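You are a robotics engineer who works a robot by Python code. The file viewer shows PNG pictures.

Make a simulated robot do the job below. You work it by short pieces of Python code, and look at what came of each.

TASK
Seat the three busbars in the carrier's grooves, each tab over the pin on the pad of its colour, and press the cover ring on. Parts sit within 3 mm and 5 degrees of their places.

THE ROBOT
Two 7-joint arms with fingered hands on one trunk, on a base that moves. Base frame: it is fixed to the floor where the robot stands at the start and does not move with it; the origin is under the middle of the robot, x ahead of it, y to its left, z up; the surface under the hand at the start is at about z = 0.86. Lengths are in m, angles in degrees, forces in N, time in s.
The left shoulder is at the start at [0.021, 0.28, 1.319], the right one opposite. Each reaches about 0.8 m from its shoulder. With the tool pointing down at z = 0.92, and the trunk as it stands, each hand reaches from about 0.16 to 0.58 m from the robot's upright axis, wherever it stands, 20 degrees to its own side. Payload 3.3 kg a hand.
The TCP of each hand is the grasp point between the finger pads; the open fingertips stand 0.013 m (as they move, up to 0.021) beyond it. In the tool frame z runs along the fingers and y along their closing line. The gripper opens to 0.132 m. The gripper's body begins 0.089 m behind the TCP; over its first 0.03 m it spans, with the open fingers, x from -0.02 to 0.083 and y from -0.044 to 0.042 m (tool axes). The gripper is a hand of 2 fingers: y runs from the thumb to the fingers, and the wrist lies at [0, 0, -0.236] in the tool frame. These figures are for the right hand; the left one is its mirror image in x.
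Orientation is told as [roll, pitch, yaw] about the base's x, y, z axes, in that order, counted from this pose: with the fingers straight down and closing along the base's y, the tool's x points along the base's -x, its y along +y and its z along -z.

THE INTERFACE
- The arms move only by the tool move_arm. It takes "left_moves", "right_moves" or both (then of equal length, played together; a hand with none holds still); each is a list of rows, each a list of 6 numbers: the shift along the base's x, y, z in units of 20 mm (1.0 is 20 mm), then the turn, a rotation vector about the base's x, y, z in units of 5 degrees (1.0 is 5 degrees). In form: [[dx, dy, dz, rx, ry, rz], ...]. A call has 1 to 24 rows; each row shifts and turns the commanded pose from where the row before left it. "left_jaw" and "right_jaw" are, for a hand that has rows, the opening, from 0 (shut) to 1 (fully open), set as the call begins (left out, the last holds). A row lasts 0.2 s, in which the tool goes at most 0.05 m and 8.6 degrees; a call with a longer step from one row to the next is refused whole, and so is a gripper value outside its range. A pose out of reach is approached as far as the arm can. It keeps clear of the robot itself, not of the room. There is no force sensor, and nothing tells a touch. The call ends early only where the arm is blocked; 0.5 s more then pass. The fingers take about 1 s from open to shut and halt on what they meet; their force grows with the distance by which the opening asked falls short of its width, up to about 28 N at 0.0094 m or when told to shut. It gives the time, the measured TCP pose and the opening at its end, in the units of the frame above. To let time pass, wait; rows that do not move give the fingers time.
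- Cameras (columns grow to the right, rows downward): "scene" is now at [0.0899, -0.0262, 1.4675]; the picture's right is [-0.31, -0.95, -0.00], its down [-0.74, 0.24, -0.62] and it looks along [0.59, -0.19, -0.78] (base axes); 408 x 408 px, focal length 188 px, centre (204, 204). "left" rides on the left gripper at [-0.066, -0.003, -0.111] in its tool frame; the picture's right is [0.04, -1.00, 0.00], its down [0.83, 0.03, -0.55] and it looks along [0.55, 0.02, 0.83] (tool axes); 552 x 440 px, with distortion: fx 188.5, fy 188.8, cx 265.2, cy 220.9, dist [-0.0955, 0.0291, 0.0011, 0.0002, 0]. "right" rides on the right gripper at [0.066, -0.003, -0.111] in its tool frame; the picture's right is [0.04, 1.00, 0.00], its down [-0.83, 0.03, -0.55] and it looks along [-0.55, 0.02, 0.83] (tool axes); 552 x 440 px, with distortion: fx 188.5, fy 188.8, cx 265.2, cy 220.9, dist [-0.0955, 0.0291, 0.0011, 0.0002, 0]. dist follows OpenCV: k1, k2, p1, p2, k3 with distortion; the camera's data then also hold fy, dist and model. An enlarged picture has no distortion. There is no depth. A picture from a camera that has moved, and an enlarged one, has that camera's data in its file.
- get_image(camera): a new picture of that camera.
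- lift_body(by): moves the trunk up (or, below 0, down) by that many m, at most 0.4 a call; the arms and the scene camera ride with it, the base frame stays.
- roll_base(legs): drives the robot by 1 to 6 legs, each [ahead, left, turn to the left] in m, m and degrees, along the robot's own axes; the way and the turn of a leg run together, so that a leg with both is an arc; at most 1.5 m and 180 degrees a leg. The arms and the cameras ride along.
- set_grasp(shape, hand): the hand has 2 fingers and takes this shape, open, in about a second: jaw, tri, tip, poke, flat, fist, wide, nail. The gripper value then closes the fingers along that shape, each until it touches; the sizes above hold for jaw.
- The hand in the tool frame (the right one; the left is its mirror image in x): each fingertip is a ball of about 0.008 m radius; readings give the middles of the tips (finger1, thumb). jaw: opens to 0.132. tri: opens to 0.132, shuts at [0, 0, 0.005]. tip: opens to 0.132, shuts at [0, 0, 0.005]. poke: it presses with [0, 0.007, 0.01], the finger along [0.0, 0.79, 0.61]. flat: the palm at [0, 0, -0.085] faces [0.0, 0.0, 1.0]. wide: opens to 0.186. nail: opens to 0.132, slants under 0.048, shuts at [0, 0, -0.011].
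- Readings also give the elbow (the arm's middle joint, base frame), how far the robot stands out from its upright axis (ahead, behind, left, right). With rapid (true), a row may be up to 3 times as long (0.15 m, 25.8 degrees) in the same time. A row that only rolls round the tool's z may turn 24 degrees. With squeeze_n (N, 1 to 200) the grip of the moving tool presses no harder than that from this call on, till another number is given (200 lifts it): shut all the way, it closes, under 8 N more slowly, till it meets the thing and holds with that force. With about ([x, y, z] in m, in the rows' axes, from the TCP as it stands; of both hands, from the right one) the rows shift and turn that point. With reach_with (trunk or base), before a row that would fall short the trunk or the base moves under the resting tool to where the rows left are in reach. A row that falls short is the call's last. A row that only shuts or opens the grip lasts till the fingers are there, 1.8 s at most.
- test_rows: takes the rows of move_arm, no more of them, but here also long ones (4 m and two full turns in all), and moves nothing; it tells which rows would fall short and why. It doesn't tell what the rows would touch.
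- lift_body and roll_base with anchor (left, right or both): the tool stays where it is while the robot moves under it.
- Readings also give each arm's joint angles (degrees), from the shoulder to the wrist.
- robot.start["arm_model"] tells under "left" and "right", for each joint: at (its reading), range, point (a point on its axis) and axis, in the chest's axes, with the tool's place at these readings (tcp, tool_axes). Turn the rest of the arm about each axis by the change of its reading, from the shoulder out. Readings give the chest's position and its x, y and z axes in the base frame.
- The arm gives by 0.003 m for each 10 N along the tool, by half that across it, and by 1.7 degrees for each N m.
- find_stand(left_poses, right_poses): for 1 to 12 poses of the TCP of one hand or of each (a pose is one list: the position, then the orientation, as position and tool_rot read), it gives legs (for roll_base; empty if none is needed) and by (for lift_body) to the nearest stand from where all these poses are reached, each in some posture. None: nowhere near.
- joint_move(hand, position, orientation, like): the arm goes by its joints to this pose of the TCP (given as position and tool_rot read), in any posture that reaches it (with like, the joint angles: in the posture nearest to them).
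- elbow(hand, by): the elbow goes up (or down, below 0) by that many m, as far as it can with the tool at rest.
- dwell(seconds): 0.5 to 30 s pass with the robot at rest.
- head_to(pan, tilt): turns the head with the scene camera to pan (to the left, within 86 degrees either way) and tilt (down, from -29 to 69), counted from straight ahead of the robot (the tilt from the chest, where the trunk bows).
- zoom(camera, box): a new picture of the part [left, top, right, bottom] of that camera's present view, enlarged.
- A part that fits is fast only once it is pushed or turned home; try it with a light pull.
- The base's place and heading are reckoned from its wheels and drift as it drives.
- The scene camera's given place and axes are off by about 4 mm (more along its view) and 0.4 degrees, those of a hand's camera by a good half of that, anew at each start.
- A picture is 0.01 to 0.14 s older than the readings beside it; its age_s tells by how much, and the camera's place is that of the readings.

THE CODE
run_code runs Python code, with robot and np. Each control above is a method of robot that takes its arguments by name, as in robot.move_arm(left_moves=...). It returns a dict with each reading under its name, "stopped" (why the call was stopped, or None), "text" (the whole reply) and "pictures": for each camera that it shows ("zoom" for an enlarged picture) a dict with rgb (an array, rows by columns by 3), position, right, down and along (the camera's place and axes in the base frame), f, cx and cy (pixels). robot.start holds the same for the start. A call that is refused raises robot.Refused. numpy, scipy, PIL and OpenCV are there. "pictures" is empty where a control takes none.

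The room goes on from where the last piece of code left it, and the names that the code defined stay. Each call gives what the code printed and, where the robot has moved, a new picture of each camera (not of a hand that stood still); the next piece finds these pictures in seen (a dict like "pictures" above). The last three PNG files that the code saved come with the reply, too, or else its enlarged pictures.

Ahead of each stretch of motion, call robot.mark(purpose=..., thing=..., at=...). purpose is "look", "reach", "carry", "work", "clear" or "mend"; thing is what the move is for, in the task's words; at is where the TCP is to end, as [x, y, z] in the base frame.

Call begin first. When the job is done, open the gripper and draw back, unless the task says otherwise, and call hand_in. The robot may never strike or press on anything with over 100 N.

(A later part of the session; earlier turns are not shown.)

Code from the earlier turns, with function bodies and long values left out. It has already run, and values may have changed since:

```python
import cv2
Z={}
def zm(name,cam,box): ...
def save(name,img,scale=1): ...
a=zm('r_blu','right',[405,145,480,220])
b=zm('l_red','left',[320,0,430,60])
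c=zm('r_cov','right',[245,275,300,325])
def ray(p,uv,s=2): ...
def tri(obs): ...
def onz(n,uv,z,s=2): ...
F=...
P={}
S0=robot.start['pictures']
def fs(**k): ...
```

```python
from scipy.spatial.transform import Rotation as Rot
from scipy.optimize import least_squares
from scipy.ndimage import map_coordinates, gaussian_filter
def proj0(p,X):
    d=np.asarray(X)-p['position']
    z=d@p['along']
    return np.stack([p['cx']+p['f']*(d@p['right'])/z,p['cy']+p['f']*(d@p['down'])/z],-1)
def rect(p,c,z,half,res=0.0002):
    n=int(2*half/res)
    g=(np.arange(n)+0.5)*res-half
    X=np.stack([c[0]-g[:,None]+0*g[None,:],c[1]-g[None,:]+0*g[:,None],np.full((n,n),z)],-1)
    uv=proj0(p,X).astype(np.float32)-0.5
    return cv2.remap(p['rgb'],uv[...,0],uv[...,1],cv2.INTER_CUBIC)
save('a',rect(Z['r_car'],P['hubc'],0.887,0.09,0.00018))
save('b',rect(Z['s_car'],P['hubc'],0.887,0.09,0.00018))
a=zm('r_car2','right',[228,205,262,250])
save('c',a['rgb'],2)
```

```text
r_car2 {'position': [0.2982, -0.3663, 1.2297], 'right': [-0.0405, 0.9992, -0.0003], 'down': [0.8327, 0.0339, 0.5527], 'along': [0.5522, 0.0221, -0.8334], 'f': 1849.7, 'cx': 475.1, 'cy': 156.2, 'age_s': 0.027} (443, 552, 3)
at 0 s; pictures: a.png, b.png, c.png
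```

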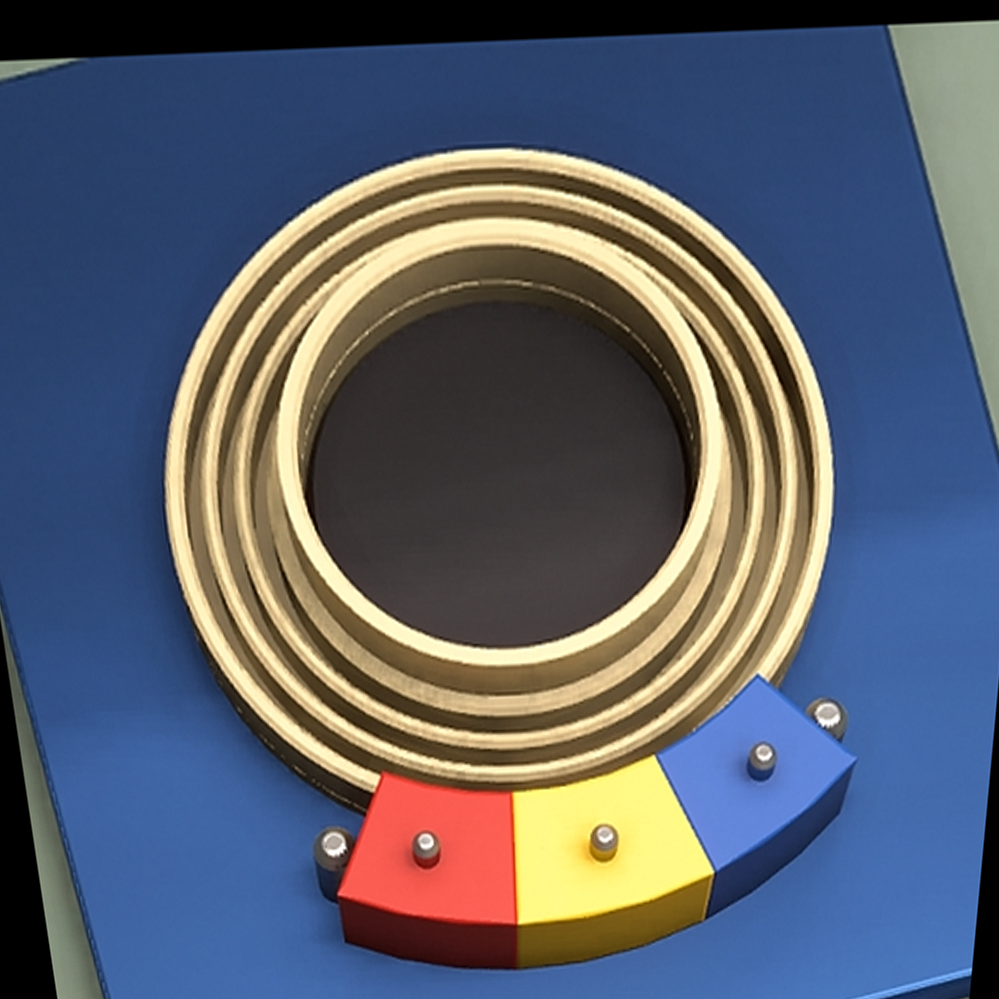

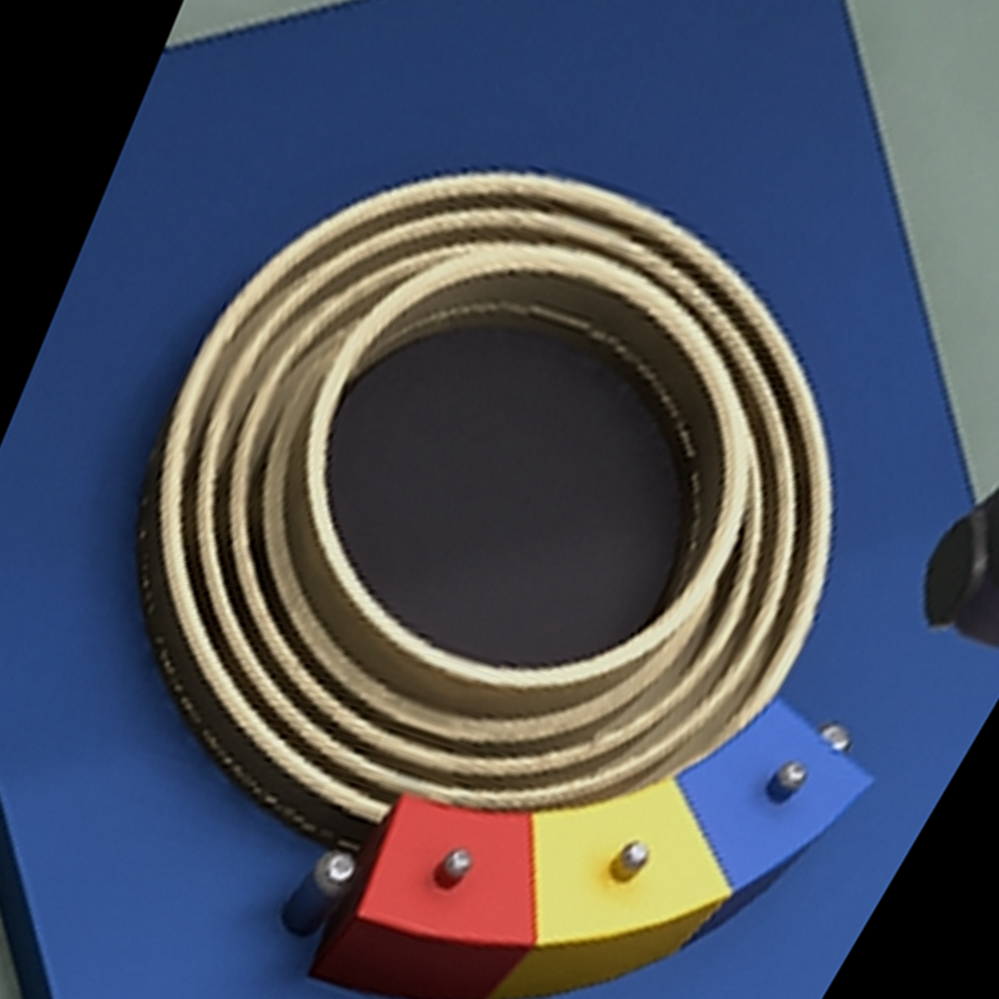

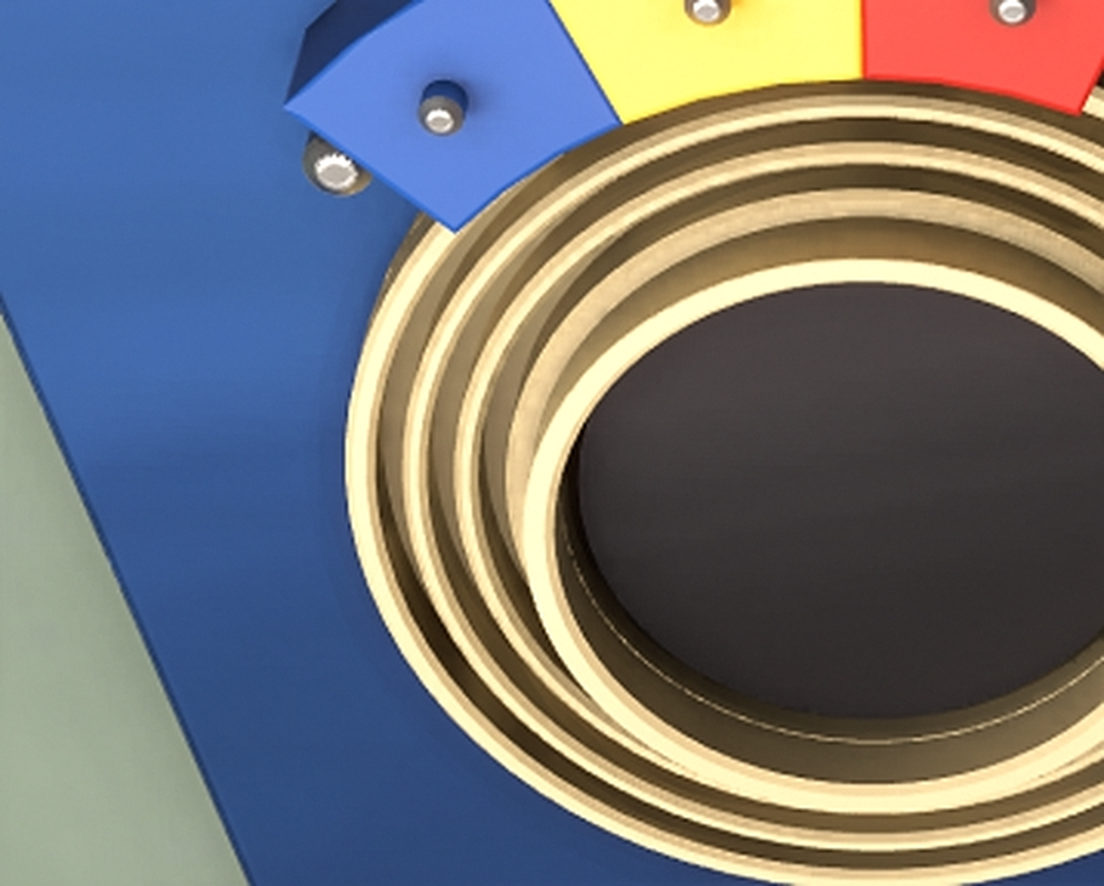

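```python
import copy
D2=np.pi/180
# ---------- parameters (mm, deg) ----------
PR={}
for c in('scene','left','right'):
    for i in range(6): PR[f'{c}.{i}']=0.0
PR.update({'t':2.5,'h':12.,'half':120.,'tw':12.,'tz':14.5,'rh':70.5,'hr':3.5,'br':8.,'rf':79.5,'ft':2.5,'fz':40.,
 'Ry':55.,'Rb':48.7,'Rr':42.5,
 'hi':35.,'ho':39.5,'hz':9.,'wo':60.,'wz':-1.,'pi':59.5,'po':82.,'pz':5.5,'pa':26.,'pinz':10.,'pinr':70.5,'w1':45.5,'w2':51.7,'w3':58.5,'ww':1.3,'plz':-10.,
 'ci':28.,'cc':39.,'cf':55.,'cz':22.,'cfz':13.})
def setpose(n,v):
    for i in range(6): PR[f'{n}.{i}']=float(v[i])
def getv(n,pr=None):
    pr=pr or PR
    return np.array([pr[f'{n}.{i}'] for i in range(6)])
def pose(n,pr=None):
    v=getv(n,pr); return Rot.from_euler('xyz',v[3:],degrees=True).as_matrix(),v[:3]
def cam(p,pr=None):
    v=getv(p['cam'],pr)
    R=np.stack([p['right'],p['down'],p['along']],1)
    U,_,Vt=np.linalg.svd(R);R=U@Vt
    o=np.array(p['position'])*1000+R@v[:3]
    R=R@Rot.from_rotvec(v[3:]*D2).as_matrix()
    if p.get('off'):
        w=getv(p['off'],pr); o=o+w[:3]; R=Rot.from_rotvec(w[3:]*D2).as_matrix()@R
    return R,o
def proj(p,X,pr=None):
    R,o=cam(p,pr); d=(np.asarray(X)-o)@R
    return np.stack([p['cx']+p['f']*d[...,0]/d[...,2],p['cy']+p['f']*d[...,1]/d[...,2]],-1)
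def arc(r,z,a0,a1,n,c=(0,0)):
    a=np.linspace(a0,a1,n)*D2
    return np.stack([c[0]+r*np.cos(a),c[1]+r*np.sin(a),np.full(n,z)],1),np.stack([-np.sin(a),np.cos(a),0*a],1)
def seg(a,b,n,m=0.15):
    a=np.array(a,float);b=np.array(b,float);s=np.linspace(m,1-m,n)[:,None]
    return a+(b-a)*s,np.tile((b-a)/np.linalg.norm(b-a),(n,1))
def pol(r,a,z): return [r*np.cos(a*D2),r*np.sin(a*D2),z]
def bus_edges(k,q):
    R=q['R'+k];t=q['t']/2;h=q['h'];H=q['half'];E=[]
    for s in(1,-1):
        for r in(R-t,R+t):
            E.append(arc(r,h,s*12,s*(H-2),36)); E.append(arc(r,0,s*12,s*(H-2),18))
            E.append(seg(pol(r,s*H,0),pol(r,s*H,h),4))
        E.append(seg(pol(R-t,s*H,h),pol(R+t,s*H,h),3,.3))
        E.append(seg([R+1,s*q['tw']/2,q['tz']],[q['rh']-6,s*q['tw']/2,q['tz']],6))
        E.append(seg([q['rf']+s*q['ft']/2,-q['tw']/2,q['fz']],[q['rf']+s*q['ft']/2,q['tw']/2,q['fz']],6))
        E.append(seg([q['rf']-q['ft']/2,s*q['tw']/2,q['fz']],[q['rf']+q['ft']/2,s*q['tw']/2,q['fz']],3,.3))
        E.append(arc(q['br'],q['tz'],s*60,s*120,5,(q['rh'],0)))
    E.append(arc(q['hr'],q['tz'],0,345,24,(q['rh'],0)))
    return np.concatenate([e[0] for e in E]),np.concatenate([e[1] for e in E])
def bus_in(k,q,X,e=0.12):
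    x,y,z=X[...,0],X[...,1],X[...,2];r=np.hypot(x,y);a=np.abs(np.arctan2(y,x))/D2;R=q['R'+k];t=q['t']/2
    m=(abs(r-R)<t-e)&(z>e)&(z<q['h']-e)&(a<q['half']-0.15)
    dh=np.hypot(x-q['rh'],y)
    m|=(((x>R-t)&(x<q['rf'])&(abs(y)<q['tw']/2-e))|(dh<q['br']-e))&(dh>q['hr']+e)&(z>q['h'])&(z<q['tz']-e)
    m|=(abs(x-q['rf'])<q['ft']/2-e)&(abs(y)<q['tw']/2-e)&(z>q['h'])&(z<q['fz']-e)
    m|=(abs(x-q['rf'])<q['ft']/2+0.8)&(abs(y)<q['tw']/2+0.8)&(z>q['tz']+4)&(z<q['fz']-5)
    return m
def car_edges(k,q):
    E=[arc(q['hi'],q['hz'],0,356,90),arc(q['wo'],q['wz'],45,315,70)]
    for s in(-1.5,-.5,.5,1.5):
        E.append(seg(pol(q['pi'],s*q['pa'],q['pz']),pol(q['po'],s*q['pa'],q['pz']),14,.1))
    E.append(arc(q['po'],q['pz'],-37,37,30));E.append(arc(q['pi'],q['pz'],-37,37,30))
    return np.concatenate([e[0] for e in E]),np.concatenate([e[1] for e in E])
def car_in(k,q,X,e=0.15):
    x,y,z=X[...,0],X[...,1],X[...,2];r=np.hypot(x,y);a=np.abs(np.arctan2(y,x))/D2
    m=(r>q['hi']+e)&(r<q['ho']-e)&(z<q['hz']-e)
    for w in('w1','w2','w3'): m|=(abs(r-q[w])<q['ww']-e)&(z<-e-np.maximum(abs(r-q[w])-0.4,0))
    m|=(r>q['pi']+e)&(r<q['po']-e)&(a<1.5*q['pa']-.15)&(z<q['pz']-e)
    for s in(-1,0,1):
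        c=pol(q['pinr'],s*q['pa'],0); m|=(np.hypot(x-c[0],y-c[1])<2.3)&(z<q['pinz'])
    return m|(z<q['plz'])&(r<90)
def cov_edges(k,q):
    E=[arc(q['ci'],q['cz'],0,354,60),arc(q['cc'],q['cz'],0,354,60),arc(q['cf'],q['cfz'],0,356,90)]
    return np.concatenate([e[0] for e in E]),np.concatenate([e[1] for e in E])
def cov_in(k,q,X,e=0.15):
    x,y,z=X[...,0],X[...,1],X[...,2];r=np.hypot(x,y)
    return (r>q['ci']+e)&(((r<q['cc']-e)&(z<q['cz']-e)&(z>q['cfz']-2))|((r<q['cf']-e)&(z<q['cfz']-e)&(z>q['cfz']-2.5))|((r<q['hi'])&(z>0)&(z<q['cfz'])))
KIND={'y':(bus_edges,bus_in),'b':(bus_edges,bus_in),'r':(bus_edges,bus_in),'C':(car_edges,car_in),'K':(cov_edges,cov_in)}
def wedges(n,pr=None):
    pr=pr or PR;X,T=KIND[n[0]][0](n[0],pr);R,t=pose(n,pr);return X@R.T+t,T@R.T
def visible(p,X,objs):
    _,o=cam(p);d=o-X;d/=np.linalg.norm(d,axis=1)[:,None]
    s=np.arange(0.3,70,0.35);Y=X[:,None]+d[:,None]*s[None,:,None];m=np.zeros(Y.shape[:2],bool)
    for n in objs:
        R,t=pose(n);m|=KIND[n[0]][1](n[0],PR,(Y-t)@R)
    v=~m.any(1)
    for a,b,r in p.get('caps',[]):
        s=np.arange(0.3,200,1.);Y=X[:,None]+d[:,None]*s[None,:,None]
        ab=b-a;u=np.clip((Y-a)@ab/(ab@ab),0,1);v&=~(np.linalg.norm(Y-a-u[...,None]*ab,axis=-1)<r).any(1)
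    return v
def measure(p,n,objs,wmm,thr=5):
    X,T=wedges(n);v=visible(p,X,objs);uv=proj(p,X);tt=proj(p,X+T*0.1)-uv
    L=np.linalg.norm(tt,axis=1);tt/=L[:,None];N=np.stack([-tt[:,1],tt[:,0]],1)
    R,o=cam(p);dep=(X-o)@R[:,2];sc=p['f']/dep
    H,W=p['rgb'].shape[:2]
    v&=(uv[:,0]>6)&(uv[:,0]<W-6)&(uv[:,1]>6)&(uv[:,1]<H-6)&(dep>10)&(L/0.1>0.25*sc)
    if 'g' not in p: p['g']=gaussian_filter(p['rgb'].astype(np.float32),(0.8,0.8,0))
    idx=[];M=[]
    for i in np.where(v)[0]:
        w=max(wmm*sc[i],1.5);s=np.arange(-w-1,w+1.01,0.25)
        pts=uv[i]+s[:,None,None]*N[i]+np.array([-1.5,0,1.5])[None,:,None]*tt[i]-0.5
        I=np.stack([map_coordinates(p['g'][...,c],[pts[...,1],pts[...,0]],order=1,mode='nearest').mean(1) for c in range(3)],1)
        g=np.linalg.norm(I[4:]-I[:-4],axis=1);s2=s[2:-2]
        pk=np.where((g[1:-1]>=g[:-2])&(g[1:-1]>g[2:])&(g[1:-1]>thr))[0]+1
        if not len(pk): continue
        j=pk[np.argmax(np.sqrt(g[pk])*np.exp(-0.5*(s2[pk]/(0.6*w))**2))]
        a0=max(j-3,0);a1=min(j+4,len(g));ww=np.maximum(g[a0:a1]-0.7*g[j],0)
        idx.append(i);M.append(uv[i]+N[i]*(ww@s2[a0:a1]/ww.sum()))
    idx=np.array(idx,int)
    return idx,np.array(M).reshape(-1,2),N[idx],sc[idx]
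def fit(views,free,prior={},pts=[],ws=(1.2,0.8,0.6,0.5),sig=0.25,verbose=True,extra=None):
    # views: list of (zoomname,[objs fitted],[occluders]); pts: (zoomname,obj,fun(pr)->local point,uv at 2x)
    for w in ws:
        ms=[]
        if w>0:
            for zn,objs,occ in views:
                for n in objs:
                    m=measure(Z[zn],n,list(objs)+list(occ),w)
                    if len(m[0]): ms.append((zn,n)+m)
        def res(x,split=False):
            pr=dict(PR);pr.update(zip(free,x));out=[];cache={}
            for zn,n,idx,M,N,sc in ms:
                if n not in cache: cache[n]=wedges(n,pr)[0]
                e=((proj(Z[zn],cache[n][idx],pr)-M)*N).sum(1)/sc
                out.append(e if split else np.sign(e)*np.sqrt(np.log1p((e/sig)**2))*0.6)
            if split: return out
            for zn,n,f,uv in pts:
                R,t=pose(n,pr);out.append((proj(Z[zn],R@np.array(f(pr))+t,pr)-np.array(uv)/2)/1.0)
            out.append(np.array([(pr[k]-m)/s for k,(m,s) in prior.items()]))
            if extra: out.append(np.atleast_1d(extra(pr)))
            return np.concatenate(out)
        x0=np.array([PR[k] for k in free])
        r=least_squares(lambda d:res(x0+d),np.zeros(len(free)),method='lm' ,diff_step=None,max_nfev=30*len(free))
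        x=x0+r.x;PR.update(zip(free,map(float,x)))
    if verbose and ms:
        for (zn,n,idx,*_),e in zip(ms,res(x,True)): print(f'  {zn} {n} n={len(idx)} med={np.median(abs(e)):.2f} mm')
    try: sd=np.sqrt(np.diag(np.linalg.inv(r.jac.T@r.jac)))
    except: sd=0*x
    return dict(zip(free,sd))
def overlay(zn,objs,occ=[],name='a',s=2):
    p=Z[zn];im=cv2.resize(p['rgb'],None,fx=s,fy=s,interpolation=cv2.INTER_CUBIC)
    for n in objs:
        X,T=wedges(n);v=visible(p,X,list(objs)+list(occ))
        for u in proj(p,X[v])*s-0.5:
            if abs(u).max()<5000: cv2.circle(im,(int(round(u[0]*8)),int(round(u[1]*8))),12,(255,0,255) if n[0] in'CK' else (0,255,255),-1,cv2.LINE_AA,3)
    if name: save(name,im)
    return im
def K6(n,i=range(6)): return [f'{n}.{j}' for j in i]
for k,p in Z.items(): p['cam']={'s':'scene','S':'scene','l':'left','r':'right'}[k[0]]
for k,a in(('y',122.),('b',-52.5),('r',-115.5)):
    h=P[k+'hole']*1000;setpose(k+'0',[h[0]-70.5*np.cos(a*D2),h[1]-70.5*np.sin(a*D2),863,0,0,a])
setpose('C0',[548.5,-365.5,886.5,0,0,195.5]);setpose('K0',[842,-319.6,863,0,0,0])
pts=[]
def add(key,n,f):
    for zn,uv in F[key]: pts.append((zn,n,f,uv))
add('yA','y0',lambda q:pol(q['Ry'],-q['half'],q['h']));add('yB','y0',lambda q:pol(q['Ry'],q['half'],q['h']))
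add('yAb','y0',lambda q:pol(q['Ry'],-q['half'],0));add('yBb','y0',lambda q:pol(q['Ry'],q['half'],0))
add('bA','b0',lambda q:pol(q['Rb'],q['half'],q['h']));add('bB','b0',lambda q:pol(q['Rb'],-q['half'],q['h']));add('bAb','b0',lambda q:pol(q['Rb'],q['half'],0))
F['rA']=[('s_red',(103,229))]
add('rB','r0',lambda q:pol(q['Rr'],-q['half'],q['h']));add('rA','r0',lambda q:pol(q['Rr'],q['half'],q['h']))
for k in'ybr':
    add(k+'hole',k+'0',lambda q:[q['rh'],0,q['tz']]);add(k+'flag',k+'0',lambda q:[q['rf'],0,q['fz']])
for k,s in(('R',-1),('Y',0),('B',1)): add('pin'+k,'C0',lambda q,s=s:pol(q['pinr'],s*q['pa'],q['pinz']))
add('padRY_out','C0',lambda q:pol(q['po'],-q['pa']/2,q['pz']));add('padRY_in','C0',lambda q:pol(q['pi'],-q['pa']/2,q['pz']))
add('padYB_out','C0',lambda q:pol(q['po'],q['pa']/2,q['pz']));add('padYB_in','C0',lambda q:pol(q['pi'],q['pa']/2,q['pz']))
add('padRY_outb','C0',lambda q:pol(q['po'],-q['pa']/2,q['plz']));add('hubc','C0',lambda q:[0,0,q['hz']])
CP={}
for c,(a,b) in dict(scene=(4,.4),left=(2.2,.23),right=(2.2,.23)).items():
    for i in range(6): CP[f'{c}.{i}']=(0,a if i<3 else b)
free=list(CP)+sum([K6(n,(0,1,2,5)) for n in('y0','b0','r0')],[])+K6('C0',(0,1,2,5))+['Ry','Rb','Rr','half','h','tz','rh','rf','fz','pinr','pinz','pa','po','pi','pz','plz']
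ex=lambda q:np.array([q['y0.2']-q['b0.2'],q['y0.2']-q['r0.2']])/0.1
sd=fit([],free,CP,pts,ws=(0,),extra=ex)
for k in free: print(k,round(PR[k],2),'+-',round(sd[k],2),end='; ')
overlay('r_yel',['y0'],name='a');overlay('r_car',['C0'],name='b');overlay('s_red',['r0'],name='c');
```

```text
scene.0 10.44 +- 2.26; scene.1 -40.6 +- 2.28; scene.2 0.72 +- 2.47; scene.3 -3.01 +- 0.16; scene.4 -1.45 +- 0.17; scene.5 0.68 +- 0.13; left.0 -2.44 +- 1.92; left.1 8.88 +- 1.69; left.2 -10.13 +- 1.63; left.3 -0.03 +- 0.15; left.4 -0.56 +- 0.13; left.5 0.01 +- 0.15; right.0 3.81 +- 1.98; right.1 -16.89 +- 1.7; right.2 13.83 +- 1.58; right.3 -2.22 +- 0.15; right.4 2.19 +- 0.12; right.5 1.13 +- 0.13; y0.0 463.51 +- 1.83; y0.1 -200.96 +- 1.75; y0.2 874.7 +- 2.95; y0.5 121.78 +- 0.17; b0.0 426.96 +- 1.79; b0.1 41.03 +- 2.15; b0.2 874.74 +- 2.95; b0.5 -64.83 +- 0.18; r0.0 585.39 +- 2.22; r0.1 -44.82 +- 2.01; r0.2 874.83 +- 2.95; r0.5 -105.18 +- 0.23; C0.0 537.68 +- 2.3; C0.1 -347.47 +- 2.07; C0.2 898.1 +- 3.0; C0.5 194.0 +- 0.26; Ry 53.8 +- 0.62; Rb 49.25 +- 0.57; Rr 34.01 +- 0.59; half 118.27 +- 1.04; h 17.29 +- 0.31; tz 18.24 +- 0.39; rh 70.23 +- 1.09; rf 79.09 +- 1.12; fz 42.24 +- 0.48; pinr 69.62 +- 0.74; pinz 14.85 +- 0.87; pa 23.71 +- 0.24; po 79.76 +- 0.81; pi 57.92 +- 0.72; pz 10.8 +- 0.86; plz -3.74 +- 0.95;
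at 0 s; pictures: a.png, b.png, c.png
```

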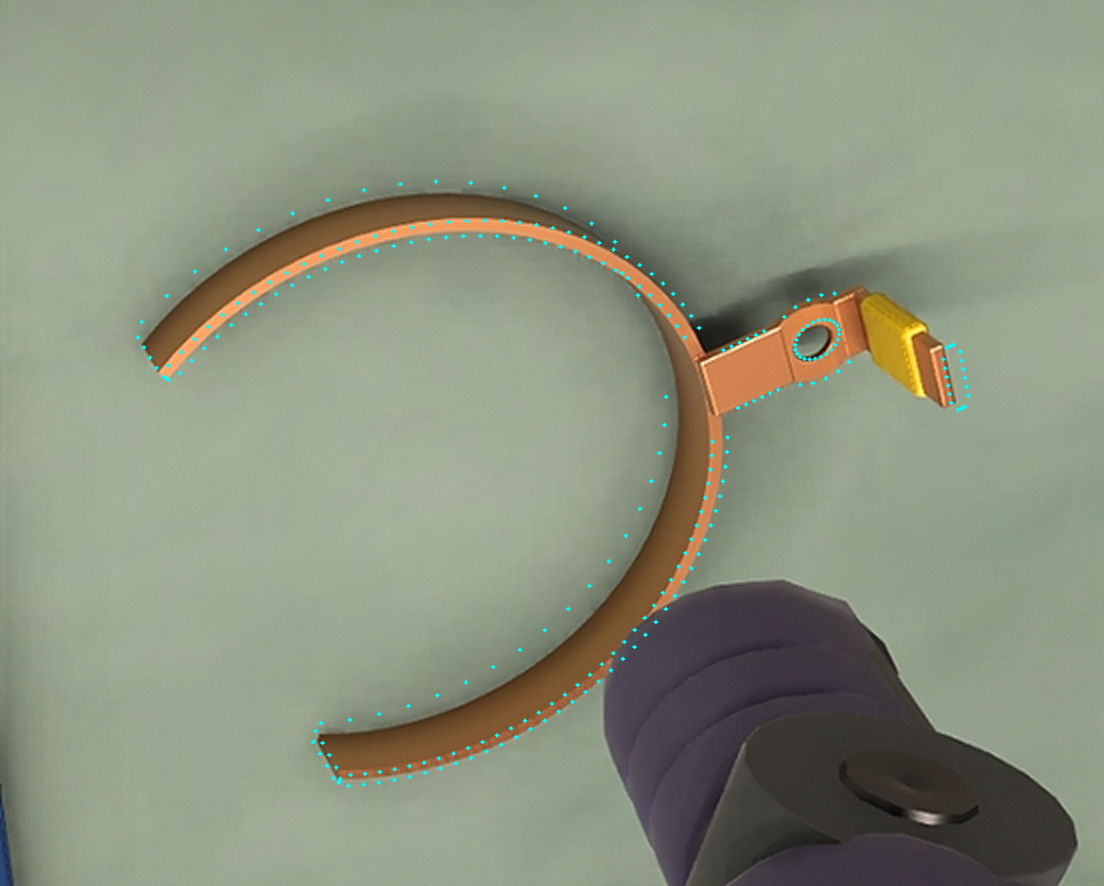

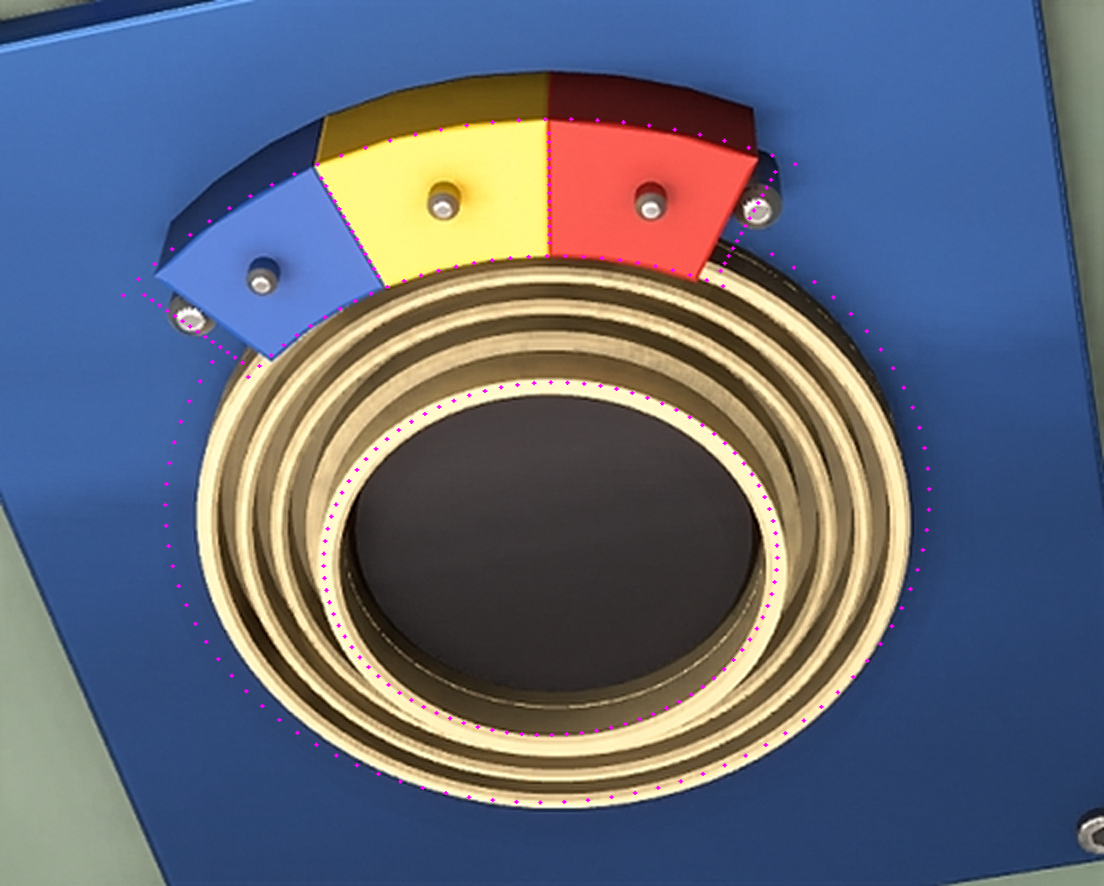

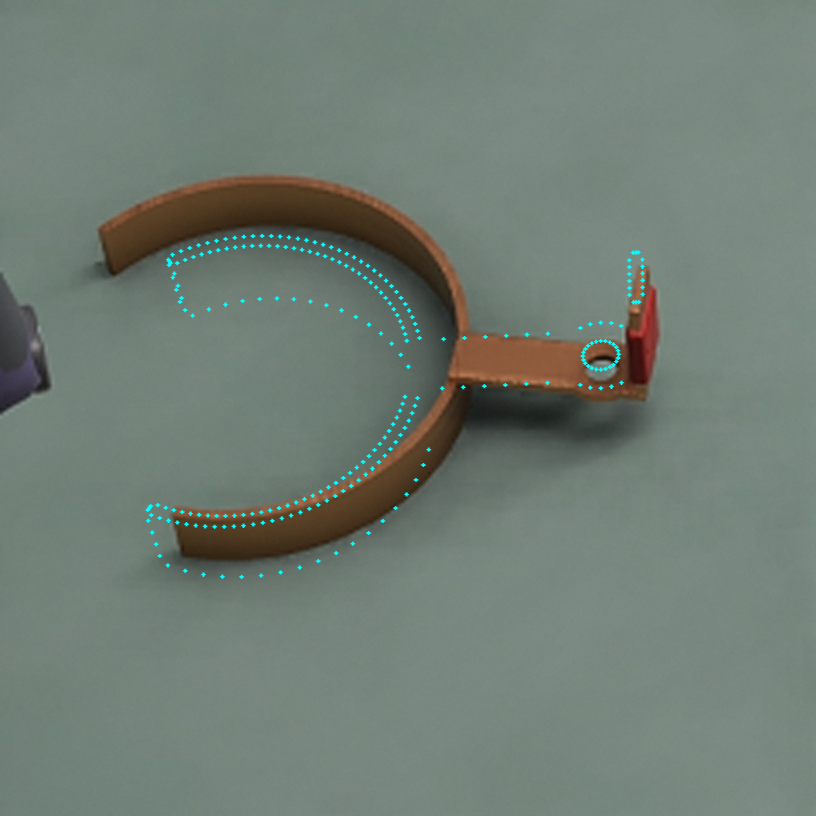

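```python
def bus_edges(k,q):
    R=q['R'+k];t=q['t']/2;h=q['h'];E=[]
    for s in(1,-1):
        H=q[('Hp' if s>0 else 'Hm')+k]
        for r in(R-t,R+t):
            E.append(arc(r,h,s*12,s*(H-2),36)); E.append(arc(r,0,s*12,s*(H-2),18))
            E.append(seg(pol(r,s*H,0),pol(r,s*H,h),4))
        E.append(seg(pol(R-t,s*H,h),pol(R+t,s*H,h),3,.3))
        E.append(seg([R+1,s*q['tw']/2,q['tz']],[q['rh']-6,s*q['tw']/2,q['tz']],6))
        E.append(seg([q['rf']+s*q['ft']/2,-q['tw']/2,q['fz']],[q['rf']+s*q['ft']/2,q['tw']/2,q['fz']],6))
        E.append(seg([q['rf']-q['ft']/2,s*q['tw']/2,q['fz']],[q['rf']+q['ft']/2,s*q['tw']/2,q['fz']],3,.3))
        E.append(arc(q['br'],q['tz'],s*60,s*120,5,(q['rh'],0)))
    E.append(arc(q['hr'],q['tz'],0,345,24,(q['rh'],0)))
    return np.concatenate([e[0] for e in E]),np.concatenate([e[1] for e in E])
def bus_in(k,q,X,e=0.12):
    x,y,z=X[...,0],X[...,1],X[...,2];r=np.hypot(x,y);a=np.arctan2(y,x)/D2;R=q['R'+k];t=q['t']/2
    m=(abs(r-R)<t-e)&(z>e)&(z<q['h']-e)&(a<q['Hp'+k]-0.15)&(a>-q['Hm'+k]+0.15)
    dh=np.hypot(x-q['rh'],y)
    m|=(((x>R-t)&(x<q['rf'])&(abs(y)<q['tw']/2-e))|(dh<q['br']-e))&(dh>q['hr']+e)&(z>q['h'])&(z<q['tz']-e)
    m|=(abs(x-q['rf'])<q['ft']/2-e)&(abs(y)<q['tw']/2-e)&(z>q['h'])&(z<q['fz']-e)
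    m|=(abs(x-q['rf'])<q['ft']/2+0.8)&(abs(y)<q['tw']/2+0.8)&(z>q['tz']+4)&(z<q['fz']-5)
    return m
def car_edges(k,q):
    E=[arc(q['hi'],q['hz'],0,356,90),arc(q['wo'],q['wz'],45,315,70)]
    for a in(-q['pe'],-q['pa']/2,q['pa']/2,q['pe']):
        E.append(seg(pol(q['pi'],a,q['pz']),pol(q['po'],a,q['pz']),14,.1))
    E.append(arc(q['po'],q['pz'],-34,34,30));E.append(arc(q['pi'],q['pz'],-34,34,30))
    return np.concatenate([e[0] for e in E]),np.concatenate([e[1] for e in E])
def car_in(k,q,X,e=0.15):
    x,y,z=X[...,0],X[...,1],X[...,2];r=np.hypot(x,y);a=np.abs(np.arctan2(y,x))/D2
    m=(r>q['hi']+e)&(r<q['ho']-e)&(z<q['hz']-e)
    for w in('w1','w2','w3'): m|=(abs(r-q[w])<q['ww']-e)&(z<-e-np.maximum(abs(r-q[w])-0.4,0))
    m|=(r>q['pi']+e)&(r<q['po']-e)&(a<q['pe']-.15)&(z<q['pz']-e)
    for s in(-1,0,1):
        c=pol(q['pinr'],s*q['pa'],0); m|=(np.hypot(x-c[0],y-c[1])<2.3)&(z<q['pinz'])
    return m|(z<q['plz'])&(r<90)
KIND={'y':(bus_edges,bus_in),'b':(bus_edges,bus_in),'r':(bus_edges,bus_in),'C':(car_edges,car_in),'K':(cov_edges,cov_in)}
for k in CP: PR[k]=0.
PR.update(Hpy=120,Hmy=120,Hpb=95,Hmb=145,Hpr=145,Hmr=95,pe=36.,Ry=55,Rb=48.7,Rr=42.5,h=12,tz=14.5,rh=70.5,rf=79.5,fz=40,pa=26,po=82,pi=59.5,pz=5.5,plz=-10,pinz=10,pinr=70.5)
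for k,a in(('y',122.),('b',-52.5),('r',-115.5)):
    h=P[k+'hole']*1000;setpose(k+'0',[h[0]-70.5*np.cos(a*D2),h[1]-70.5*np.sin(a*D2),863,0,0,a])
setpose('C0',[548.5,-365.5,886.5,0,0,195.5])
pts=[]
add('yA','y0',lambda q:pol(q['Ry'],-q['Hmy'],q['h']));add('yB','y0',lambda q:pol(q['Ry'],q['Hpy'],q['h']))
add('yAb','y0',lambda q:pol(q['Ry'],-q['Hmy'],0));add('yBb','y0',lambda q:pol(q['Ry'],q['Hpy'],0))
add('bA','b0',lambda q:pol(q['Rb'],q['Hpb'],q['h']));add('bB','b0',lambda q:pol(q['Rb'],-q['Hmb'],q['h']));add('bAb','b0',lambda q:pol(q['Rb'],q['Hpb'],0))
add('rB','r0',lambda q:pol(q['Rr'],-q['Hmr'],q['h']));add('rA','r0',lambda q:pol(q['Rr'],q['Hpr'],q['h']))
for k in'ybr':
    add(k+'hole',k+'0',lambda q:[q['rh'],0,q['tz']]);add(k+'flag',k+'0',lambda q:[q['rf'],0,q['fz']])
for k,s in(('R',-1),('Y',0),('B',1)): add('pin'+k,'C0',lambda q,s=s:pol(q['pinr'],s*q['pa'],q['pinz']))
add('padRY_out','C0',lambda q:pol(q['po'],-q['pa']/2,q['pz']));add('padRY_in','C0',lambda q:pol(q['pi'],-q['pa']/2,q['pz']))
add('padYB_out','C0',lambda q:pol(q['po'],q['pa']/2,q['pz']));add('padYB_in','C0',lambda q:pol(q['pi'],q['pa']/2,q['pz']))
add('padRY_outb','C0',lambda q:pol(q['po'],-q['pa']/2,q['plz']));add('hubc','C0',lambda q:[0,0,q['hz']])
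free=list(CP)+sum([K6(n,(0,1,2,5)) for n in('y0','b0','r0')],[])+K6('C0',(0,1,2,5))+['Hpy','Hmy','Hpb','Hmb','Hpr','Hmr','h','tz','rf','fz','pinr','pinz','pa','po','pi','pz','plz']
sd=fit([],free,CP,pts,ws=(0,),extra=ex)
def show(sd): print('; '.join(f'{k} {PR[k]:.2f}+-{sd[k]:.2f}' for k in sd))
show(sd)
overlay('r_yel',['y0'],name='a');overlay('r_car',['C0'],name='b');overlay('s_red',['r0'],name='c');
```

```text
scene.0 -3.23+-2.25; scene.1 -3.64+-2.25; scene.2 7.68+-1.71; scene.3 -0.11+-0.16; scene.4 0.21+-0.17; scene.5 -0.21+-0.13; left.0 3.69+-1.60; left.1 2.52+-1.59; left.2 0.40+-1.62; left.3 -0.13+-0.15; left.4 0.31+-0.13; left.5 0.18+-0.14; right.0 3.39+-1.60; right.1 0.12+-1.68; right.2 0.01+-1.58; right.3 0.12+-0.15; right.4 0.04+-0.13; right.5 -0.04+-0.13; y0.0 463.08+-1.64; y0.1 -208.81+-1.55; y0.2 871.46+-1.64; y0.5 121.37+-0.23; b0.0 415.39+-1.65; b0.1 26.44+-1.56; b0.2 871.48+-1.64; b0.5 -51.69+-0.24; r0.0 595.30+-1.65; r0.1 -56.74+-1.65; r0.2 871.46+-1.64; r0.5 -114.61+-0.24; C0.0 546.56+-1.96; C0.1 -361.88+-1.67; C0.2 890.32+-1.98; C0.5 194.83+-0.26; Hpy 120.65+-0.32; Hmy 119.93+-0.34; Hpb 94.84+-0.31; Hmb 145.85+-0.46; Hpr 143.54+-0.75; Hmr 95.91+-0.50; h 13.11+-0.29; tz 14.98+-0.36; rf 79.30+-0.16; fz 39.88+-0.37; pinr 70.49+-0.57; pinz 11.81+-0.83; pa 25.28+-0.24; po 81.11+-0.61; pi 58.18+-0.59; pz 7.60+-0.83; plz -7.99+-0.93
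at 0 s; pictures: a.png, b.png, c.png
```

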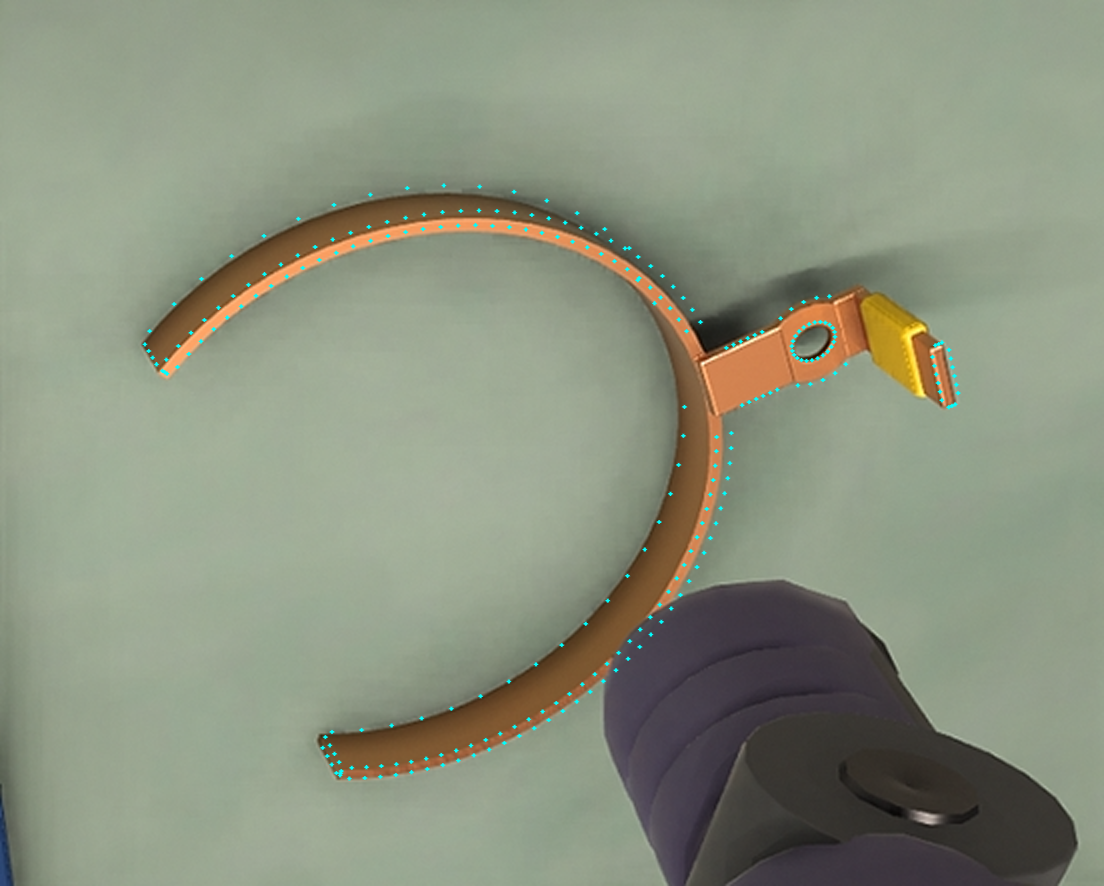

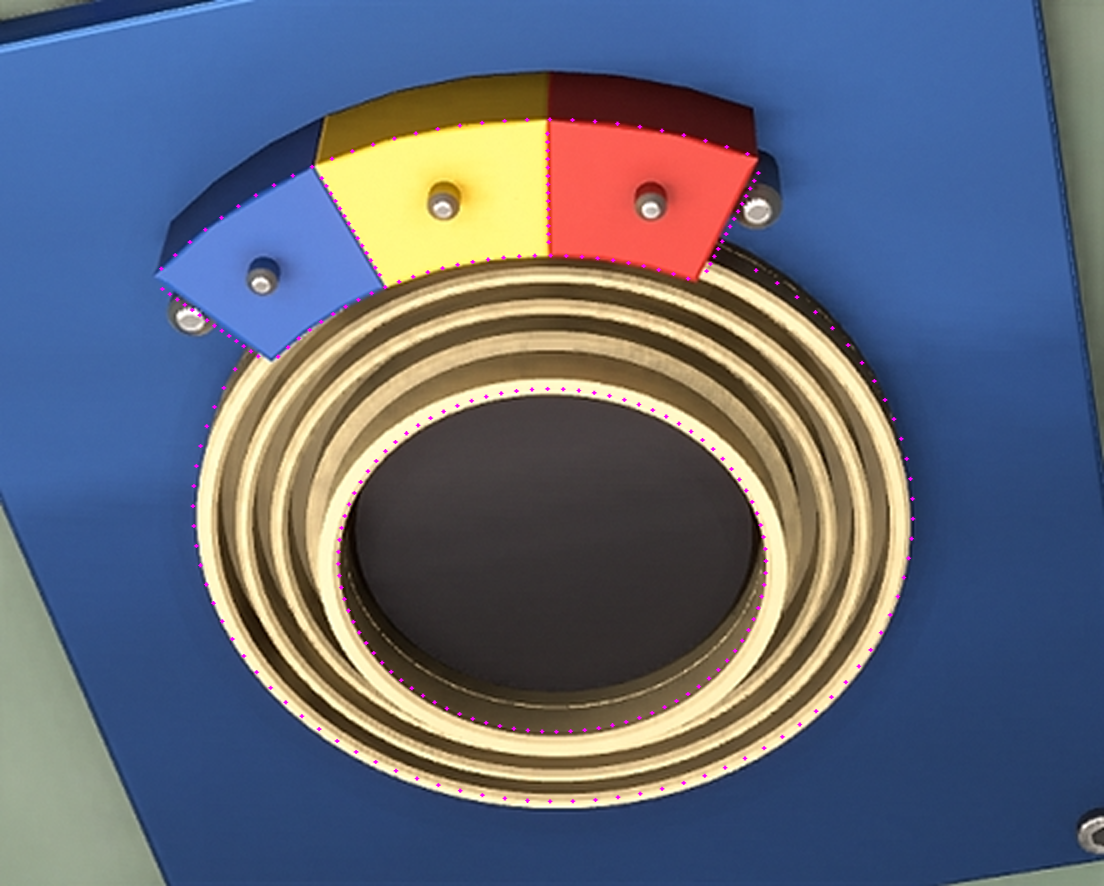

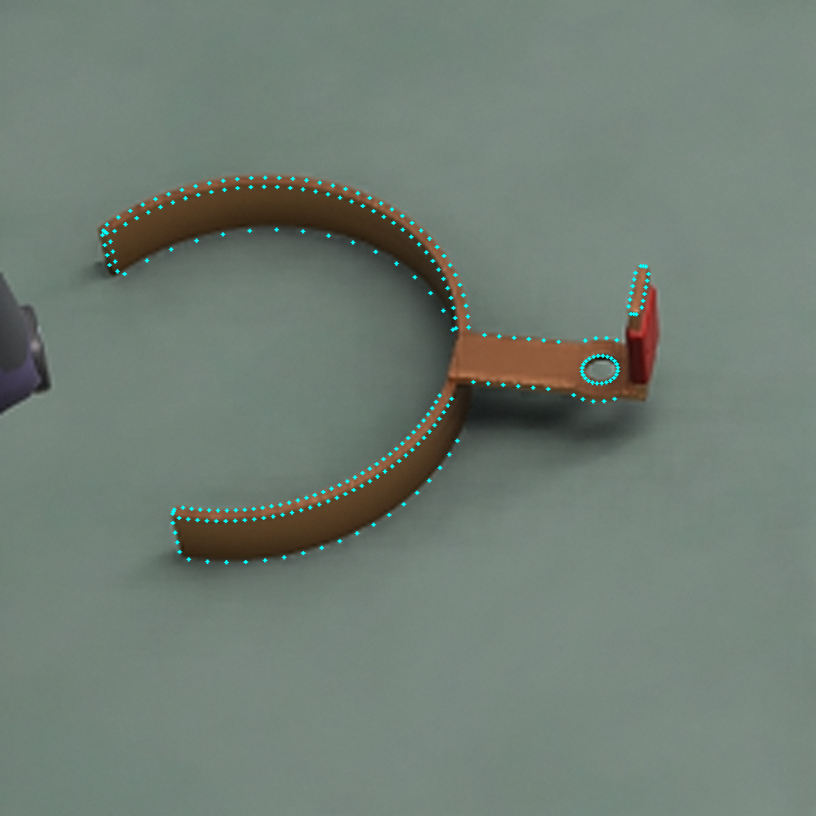

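```python
import time
PR.update(Hpy=120,Hmy=120,Hpb=95,Hmb=145,Hpr=145,Hmr=95,pe=35.,pa=25,hi=34,wo=59.5,Ry=54,Rb=48.2,Rr=42.5,t=2.2,h=12.5,hr=3.3,br=7.3)
free=list(CP)+sum([K6(n,(0,1,2,5)) for n in('y0','b0','r0')],[])+K6('C0',(0,1,2,5))+['Ry','Rb','Rr','rh','h','tz','rf','fz','pinr','pinz','po','pi','pz','plz']
sd=fit([],free,CP,pts,ws=(0,),extra=ex);show(sd)
V0=[('s_yel',['y0'],[]),('l_yel',['y0'],[]),('r_yel',['y0'],[]),('s_blu',['b0'],[]),('l_blu',['b0'],[]),('r_blu',['b0'],[]),('s_red',['r0'],[]),('l_red',['r0'],[]),('s_car',['C0'],[]),('r_car',['C0'],[])]
free+=['t','tw','hr','br','ft','hi','hz','wo','pe','pa','Hpy','Hmy','Hpb','Hmb','Hpr','Hmr']
t0=time.time()
sd=fit(V0,free,CP,pts,ws=(1.0,0.7,0.6),extra=ex);show(sd);print(time.time()-t0)
overlay('r_yel',['y0'],name='a');overlay('r_car',['C0'],name='b');overlay('l_blu',['b0'],name='c');
```

```text
scene.0 -1.43+-2.22; scene.1 -0.93+-2.31; scene.2 0.91+-2.47; scene.3 -0.02+-0.15; scene.4 -0.04+-0.16; scene.5 -0.11+-0.13; left.0 -0.01+-1.91; left.1 0.51+-1.71; left.2 -0.90+-1.62; left.3 -0.02+-0.15; left.4 0.11+-0.13; left.5 0.07+-0.14; right.0 -0.27+-1.99; right.1 -1.04+-1.69; right.2 0.50+-1.57; right.3 0.12+-0.15; right.4 -0.00+-0.13; right.5 -0.02+-0.13; y0.0 466.46+-1.78; y0.1 -209.76+-1.61; y0.2 862.74+-3.02; y0.5 121.58+-0.17; b0.0 417.61+-1.71; b0.1 30.92+-1.83; b0.2 862.76+-3.02; b0.5 -52.00+-0.18; r0.0 602.36+-2.30; r0.1 -54.75+-1.72; r0.2 862.73+-3.02; r0.5 -115.41+-0.25; C0.0 551.99+-2.36; C0.1 -365.81+-2.16; C0.2 881.50+-3.12; C0.5 194.67+-0.23; Ry 55.87+-0.37; Rb 49.84+-0.34; Rr 44.35+-0.41; rh 72.28+-0.47; h 13.45+-0.31; tz 15.55+-0.39; rf 81.24+-0.52; fz 41.09+-0.47; pinr 72.54+-0.61; pinz 12.49+-0.60; po 83.38+-0.70; pi 59.95+-0.57; pz 8.13+-0.62; plz -7.86+-0.80
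  s_yel y0 n=240 med=0.04 mm
  l_yel y0 n=239 med=0.07 mm
  r_yel y0 n=255 med=0.06 mm
  s_blu b0 n=260 med=0.05 mm
  l_blu b0 n=254 med=0.06 mm
  r_blu b0 n=250 med=0.06 mm
  s_red r0 n=260 med=0.05 mm
  l_red r0 n=163 med=0.03 mm
  s_car C0 n=240 med=0.09 mm
  r_car C0 n=244 med=0.05 mm
scene.0 -1.66+-1.68; scene.1 -0.31+-1.65; scene.2 1.27+-2.40; scene.3 -0.01+-0.05; scene.4 -0.02+-0.10; scene.5 -0.12+-0.11; left.0 0.00+-1.88; left.1 0.47+-1.65; left.2 -0.96+-1.52; left.3 0.06+-0.06; left.4 0.05+-0.09; left.5 -0.01+-0.12; right.0 -0.35+-1.96; right.1 -0.96+-1.59; right.2 0.35+-1.49; right.3 0.18+-0.06; right.4 -0.09+-0.09; right.5 -0.04+-0.12; y0.0 467.20+-1.65; y0.1 -210.29+-1.55; y0.2 861.13+-2.74; y0.5 121.65+-0.15; b0.0 417.82+-1.58; b0.1 31.47+-1.76; b0.2 861.17+-2.74; b0.5 -52.05+-0.15; r0.0 603.22+-2.12; r0.1 -54.14+-1.66; r0.2 861.12+-2.74; r0.5 -115.07+-0.15; C0.0 552.94+-2.00; C0.1 -366.48+-2.05; C0.2 881.91+-2.66; C0.5 194.78+-0.15; Ry 55.88+-0.32; Rb 49.85+-0.29; Rr 43.91+-0.26; rh 72.86+-0.42; h 13.48+-0.11; tz 15.87+-0.13; rf 81.77+-0.47; fz 41.21+-0.26; pinr 72.80+-0.48; pinz 10.19+-0.38; po 83.58+-0.50; pi 60.13+-0.37; pz 6.00+-0.20; plz -10.36+-0.52; t 2.30+-0.03; tw 11.75+-0.10; hr 3.26+-0.04; br 7.30+-0.07; ft 1.93+-0.09; hi 34.47+-0.22; hz 5.90+-0.18; wo 60.89+-0.36; pe 35.00+-0.09; pa 25.04+-0.10; Hpy 119.86+-0.12; Hmy 119.86+-0.13; Hpb 94.91+-0.11; Hmb 145.00+-0.14; Hpr 144.52+-0.25; Hmr 94.90+-0.17
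66.67571091651917
at 0 s; pictures: a.png, b.png, c.png
```

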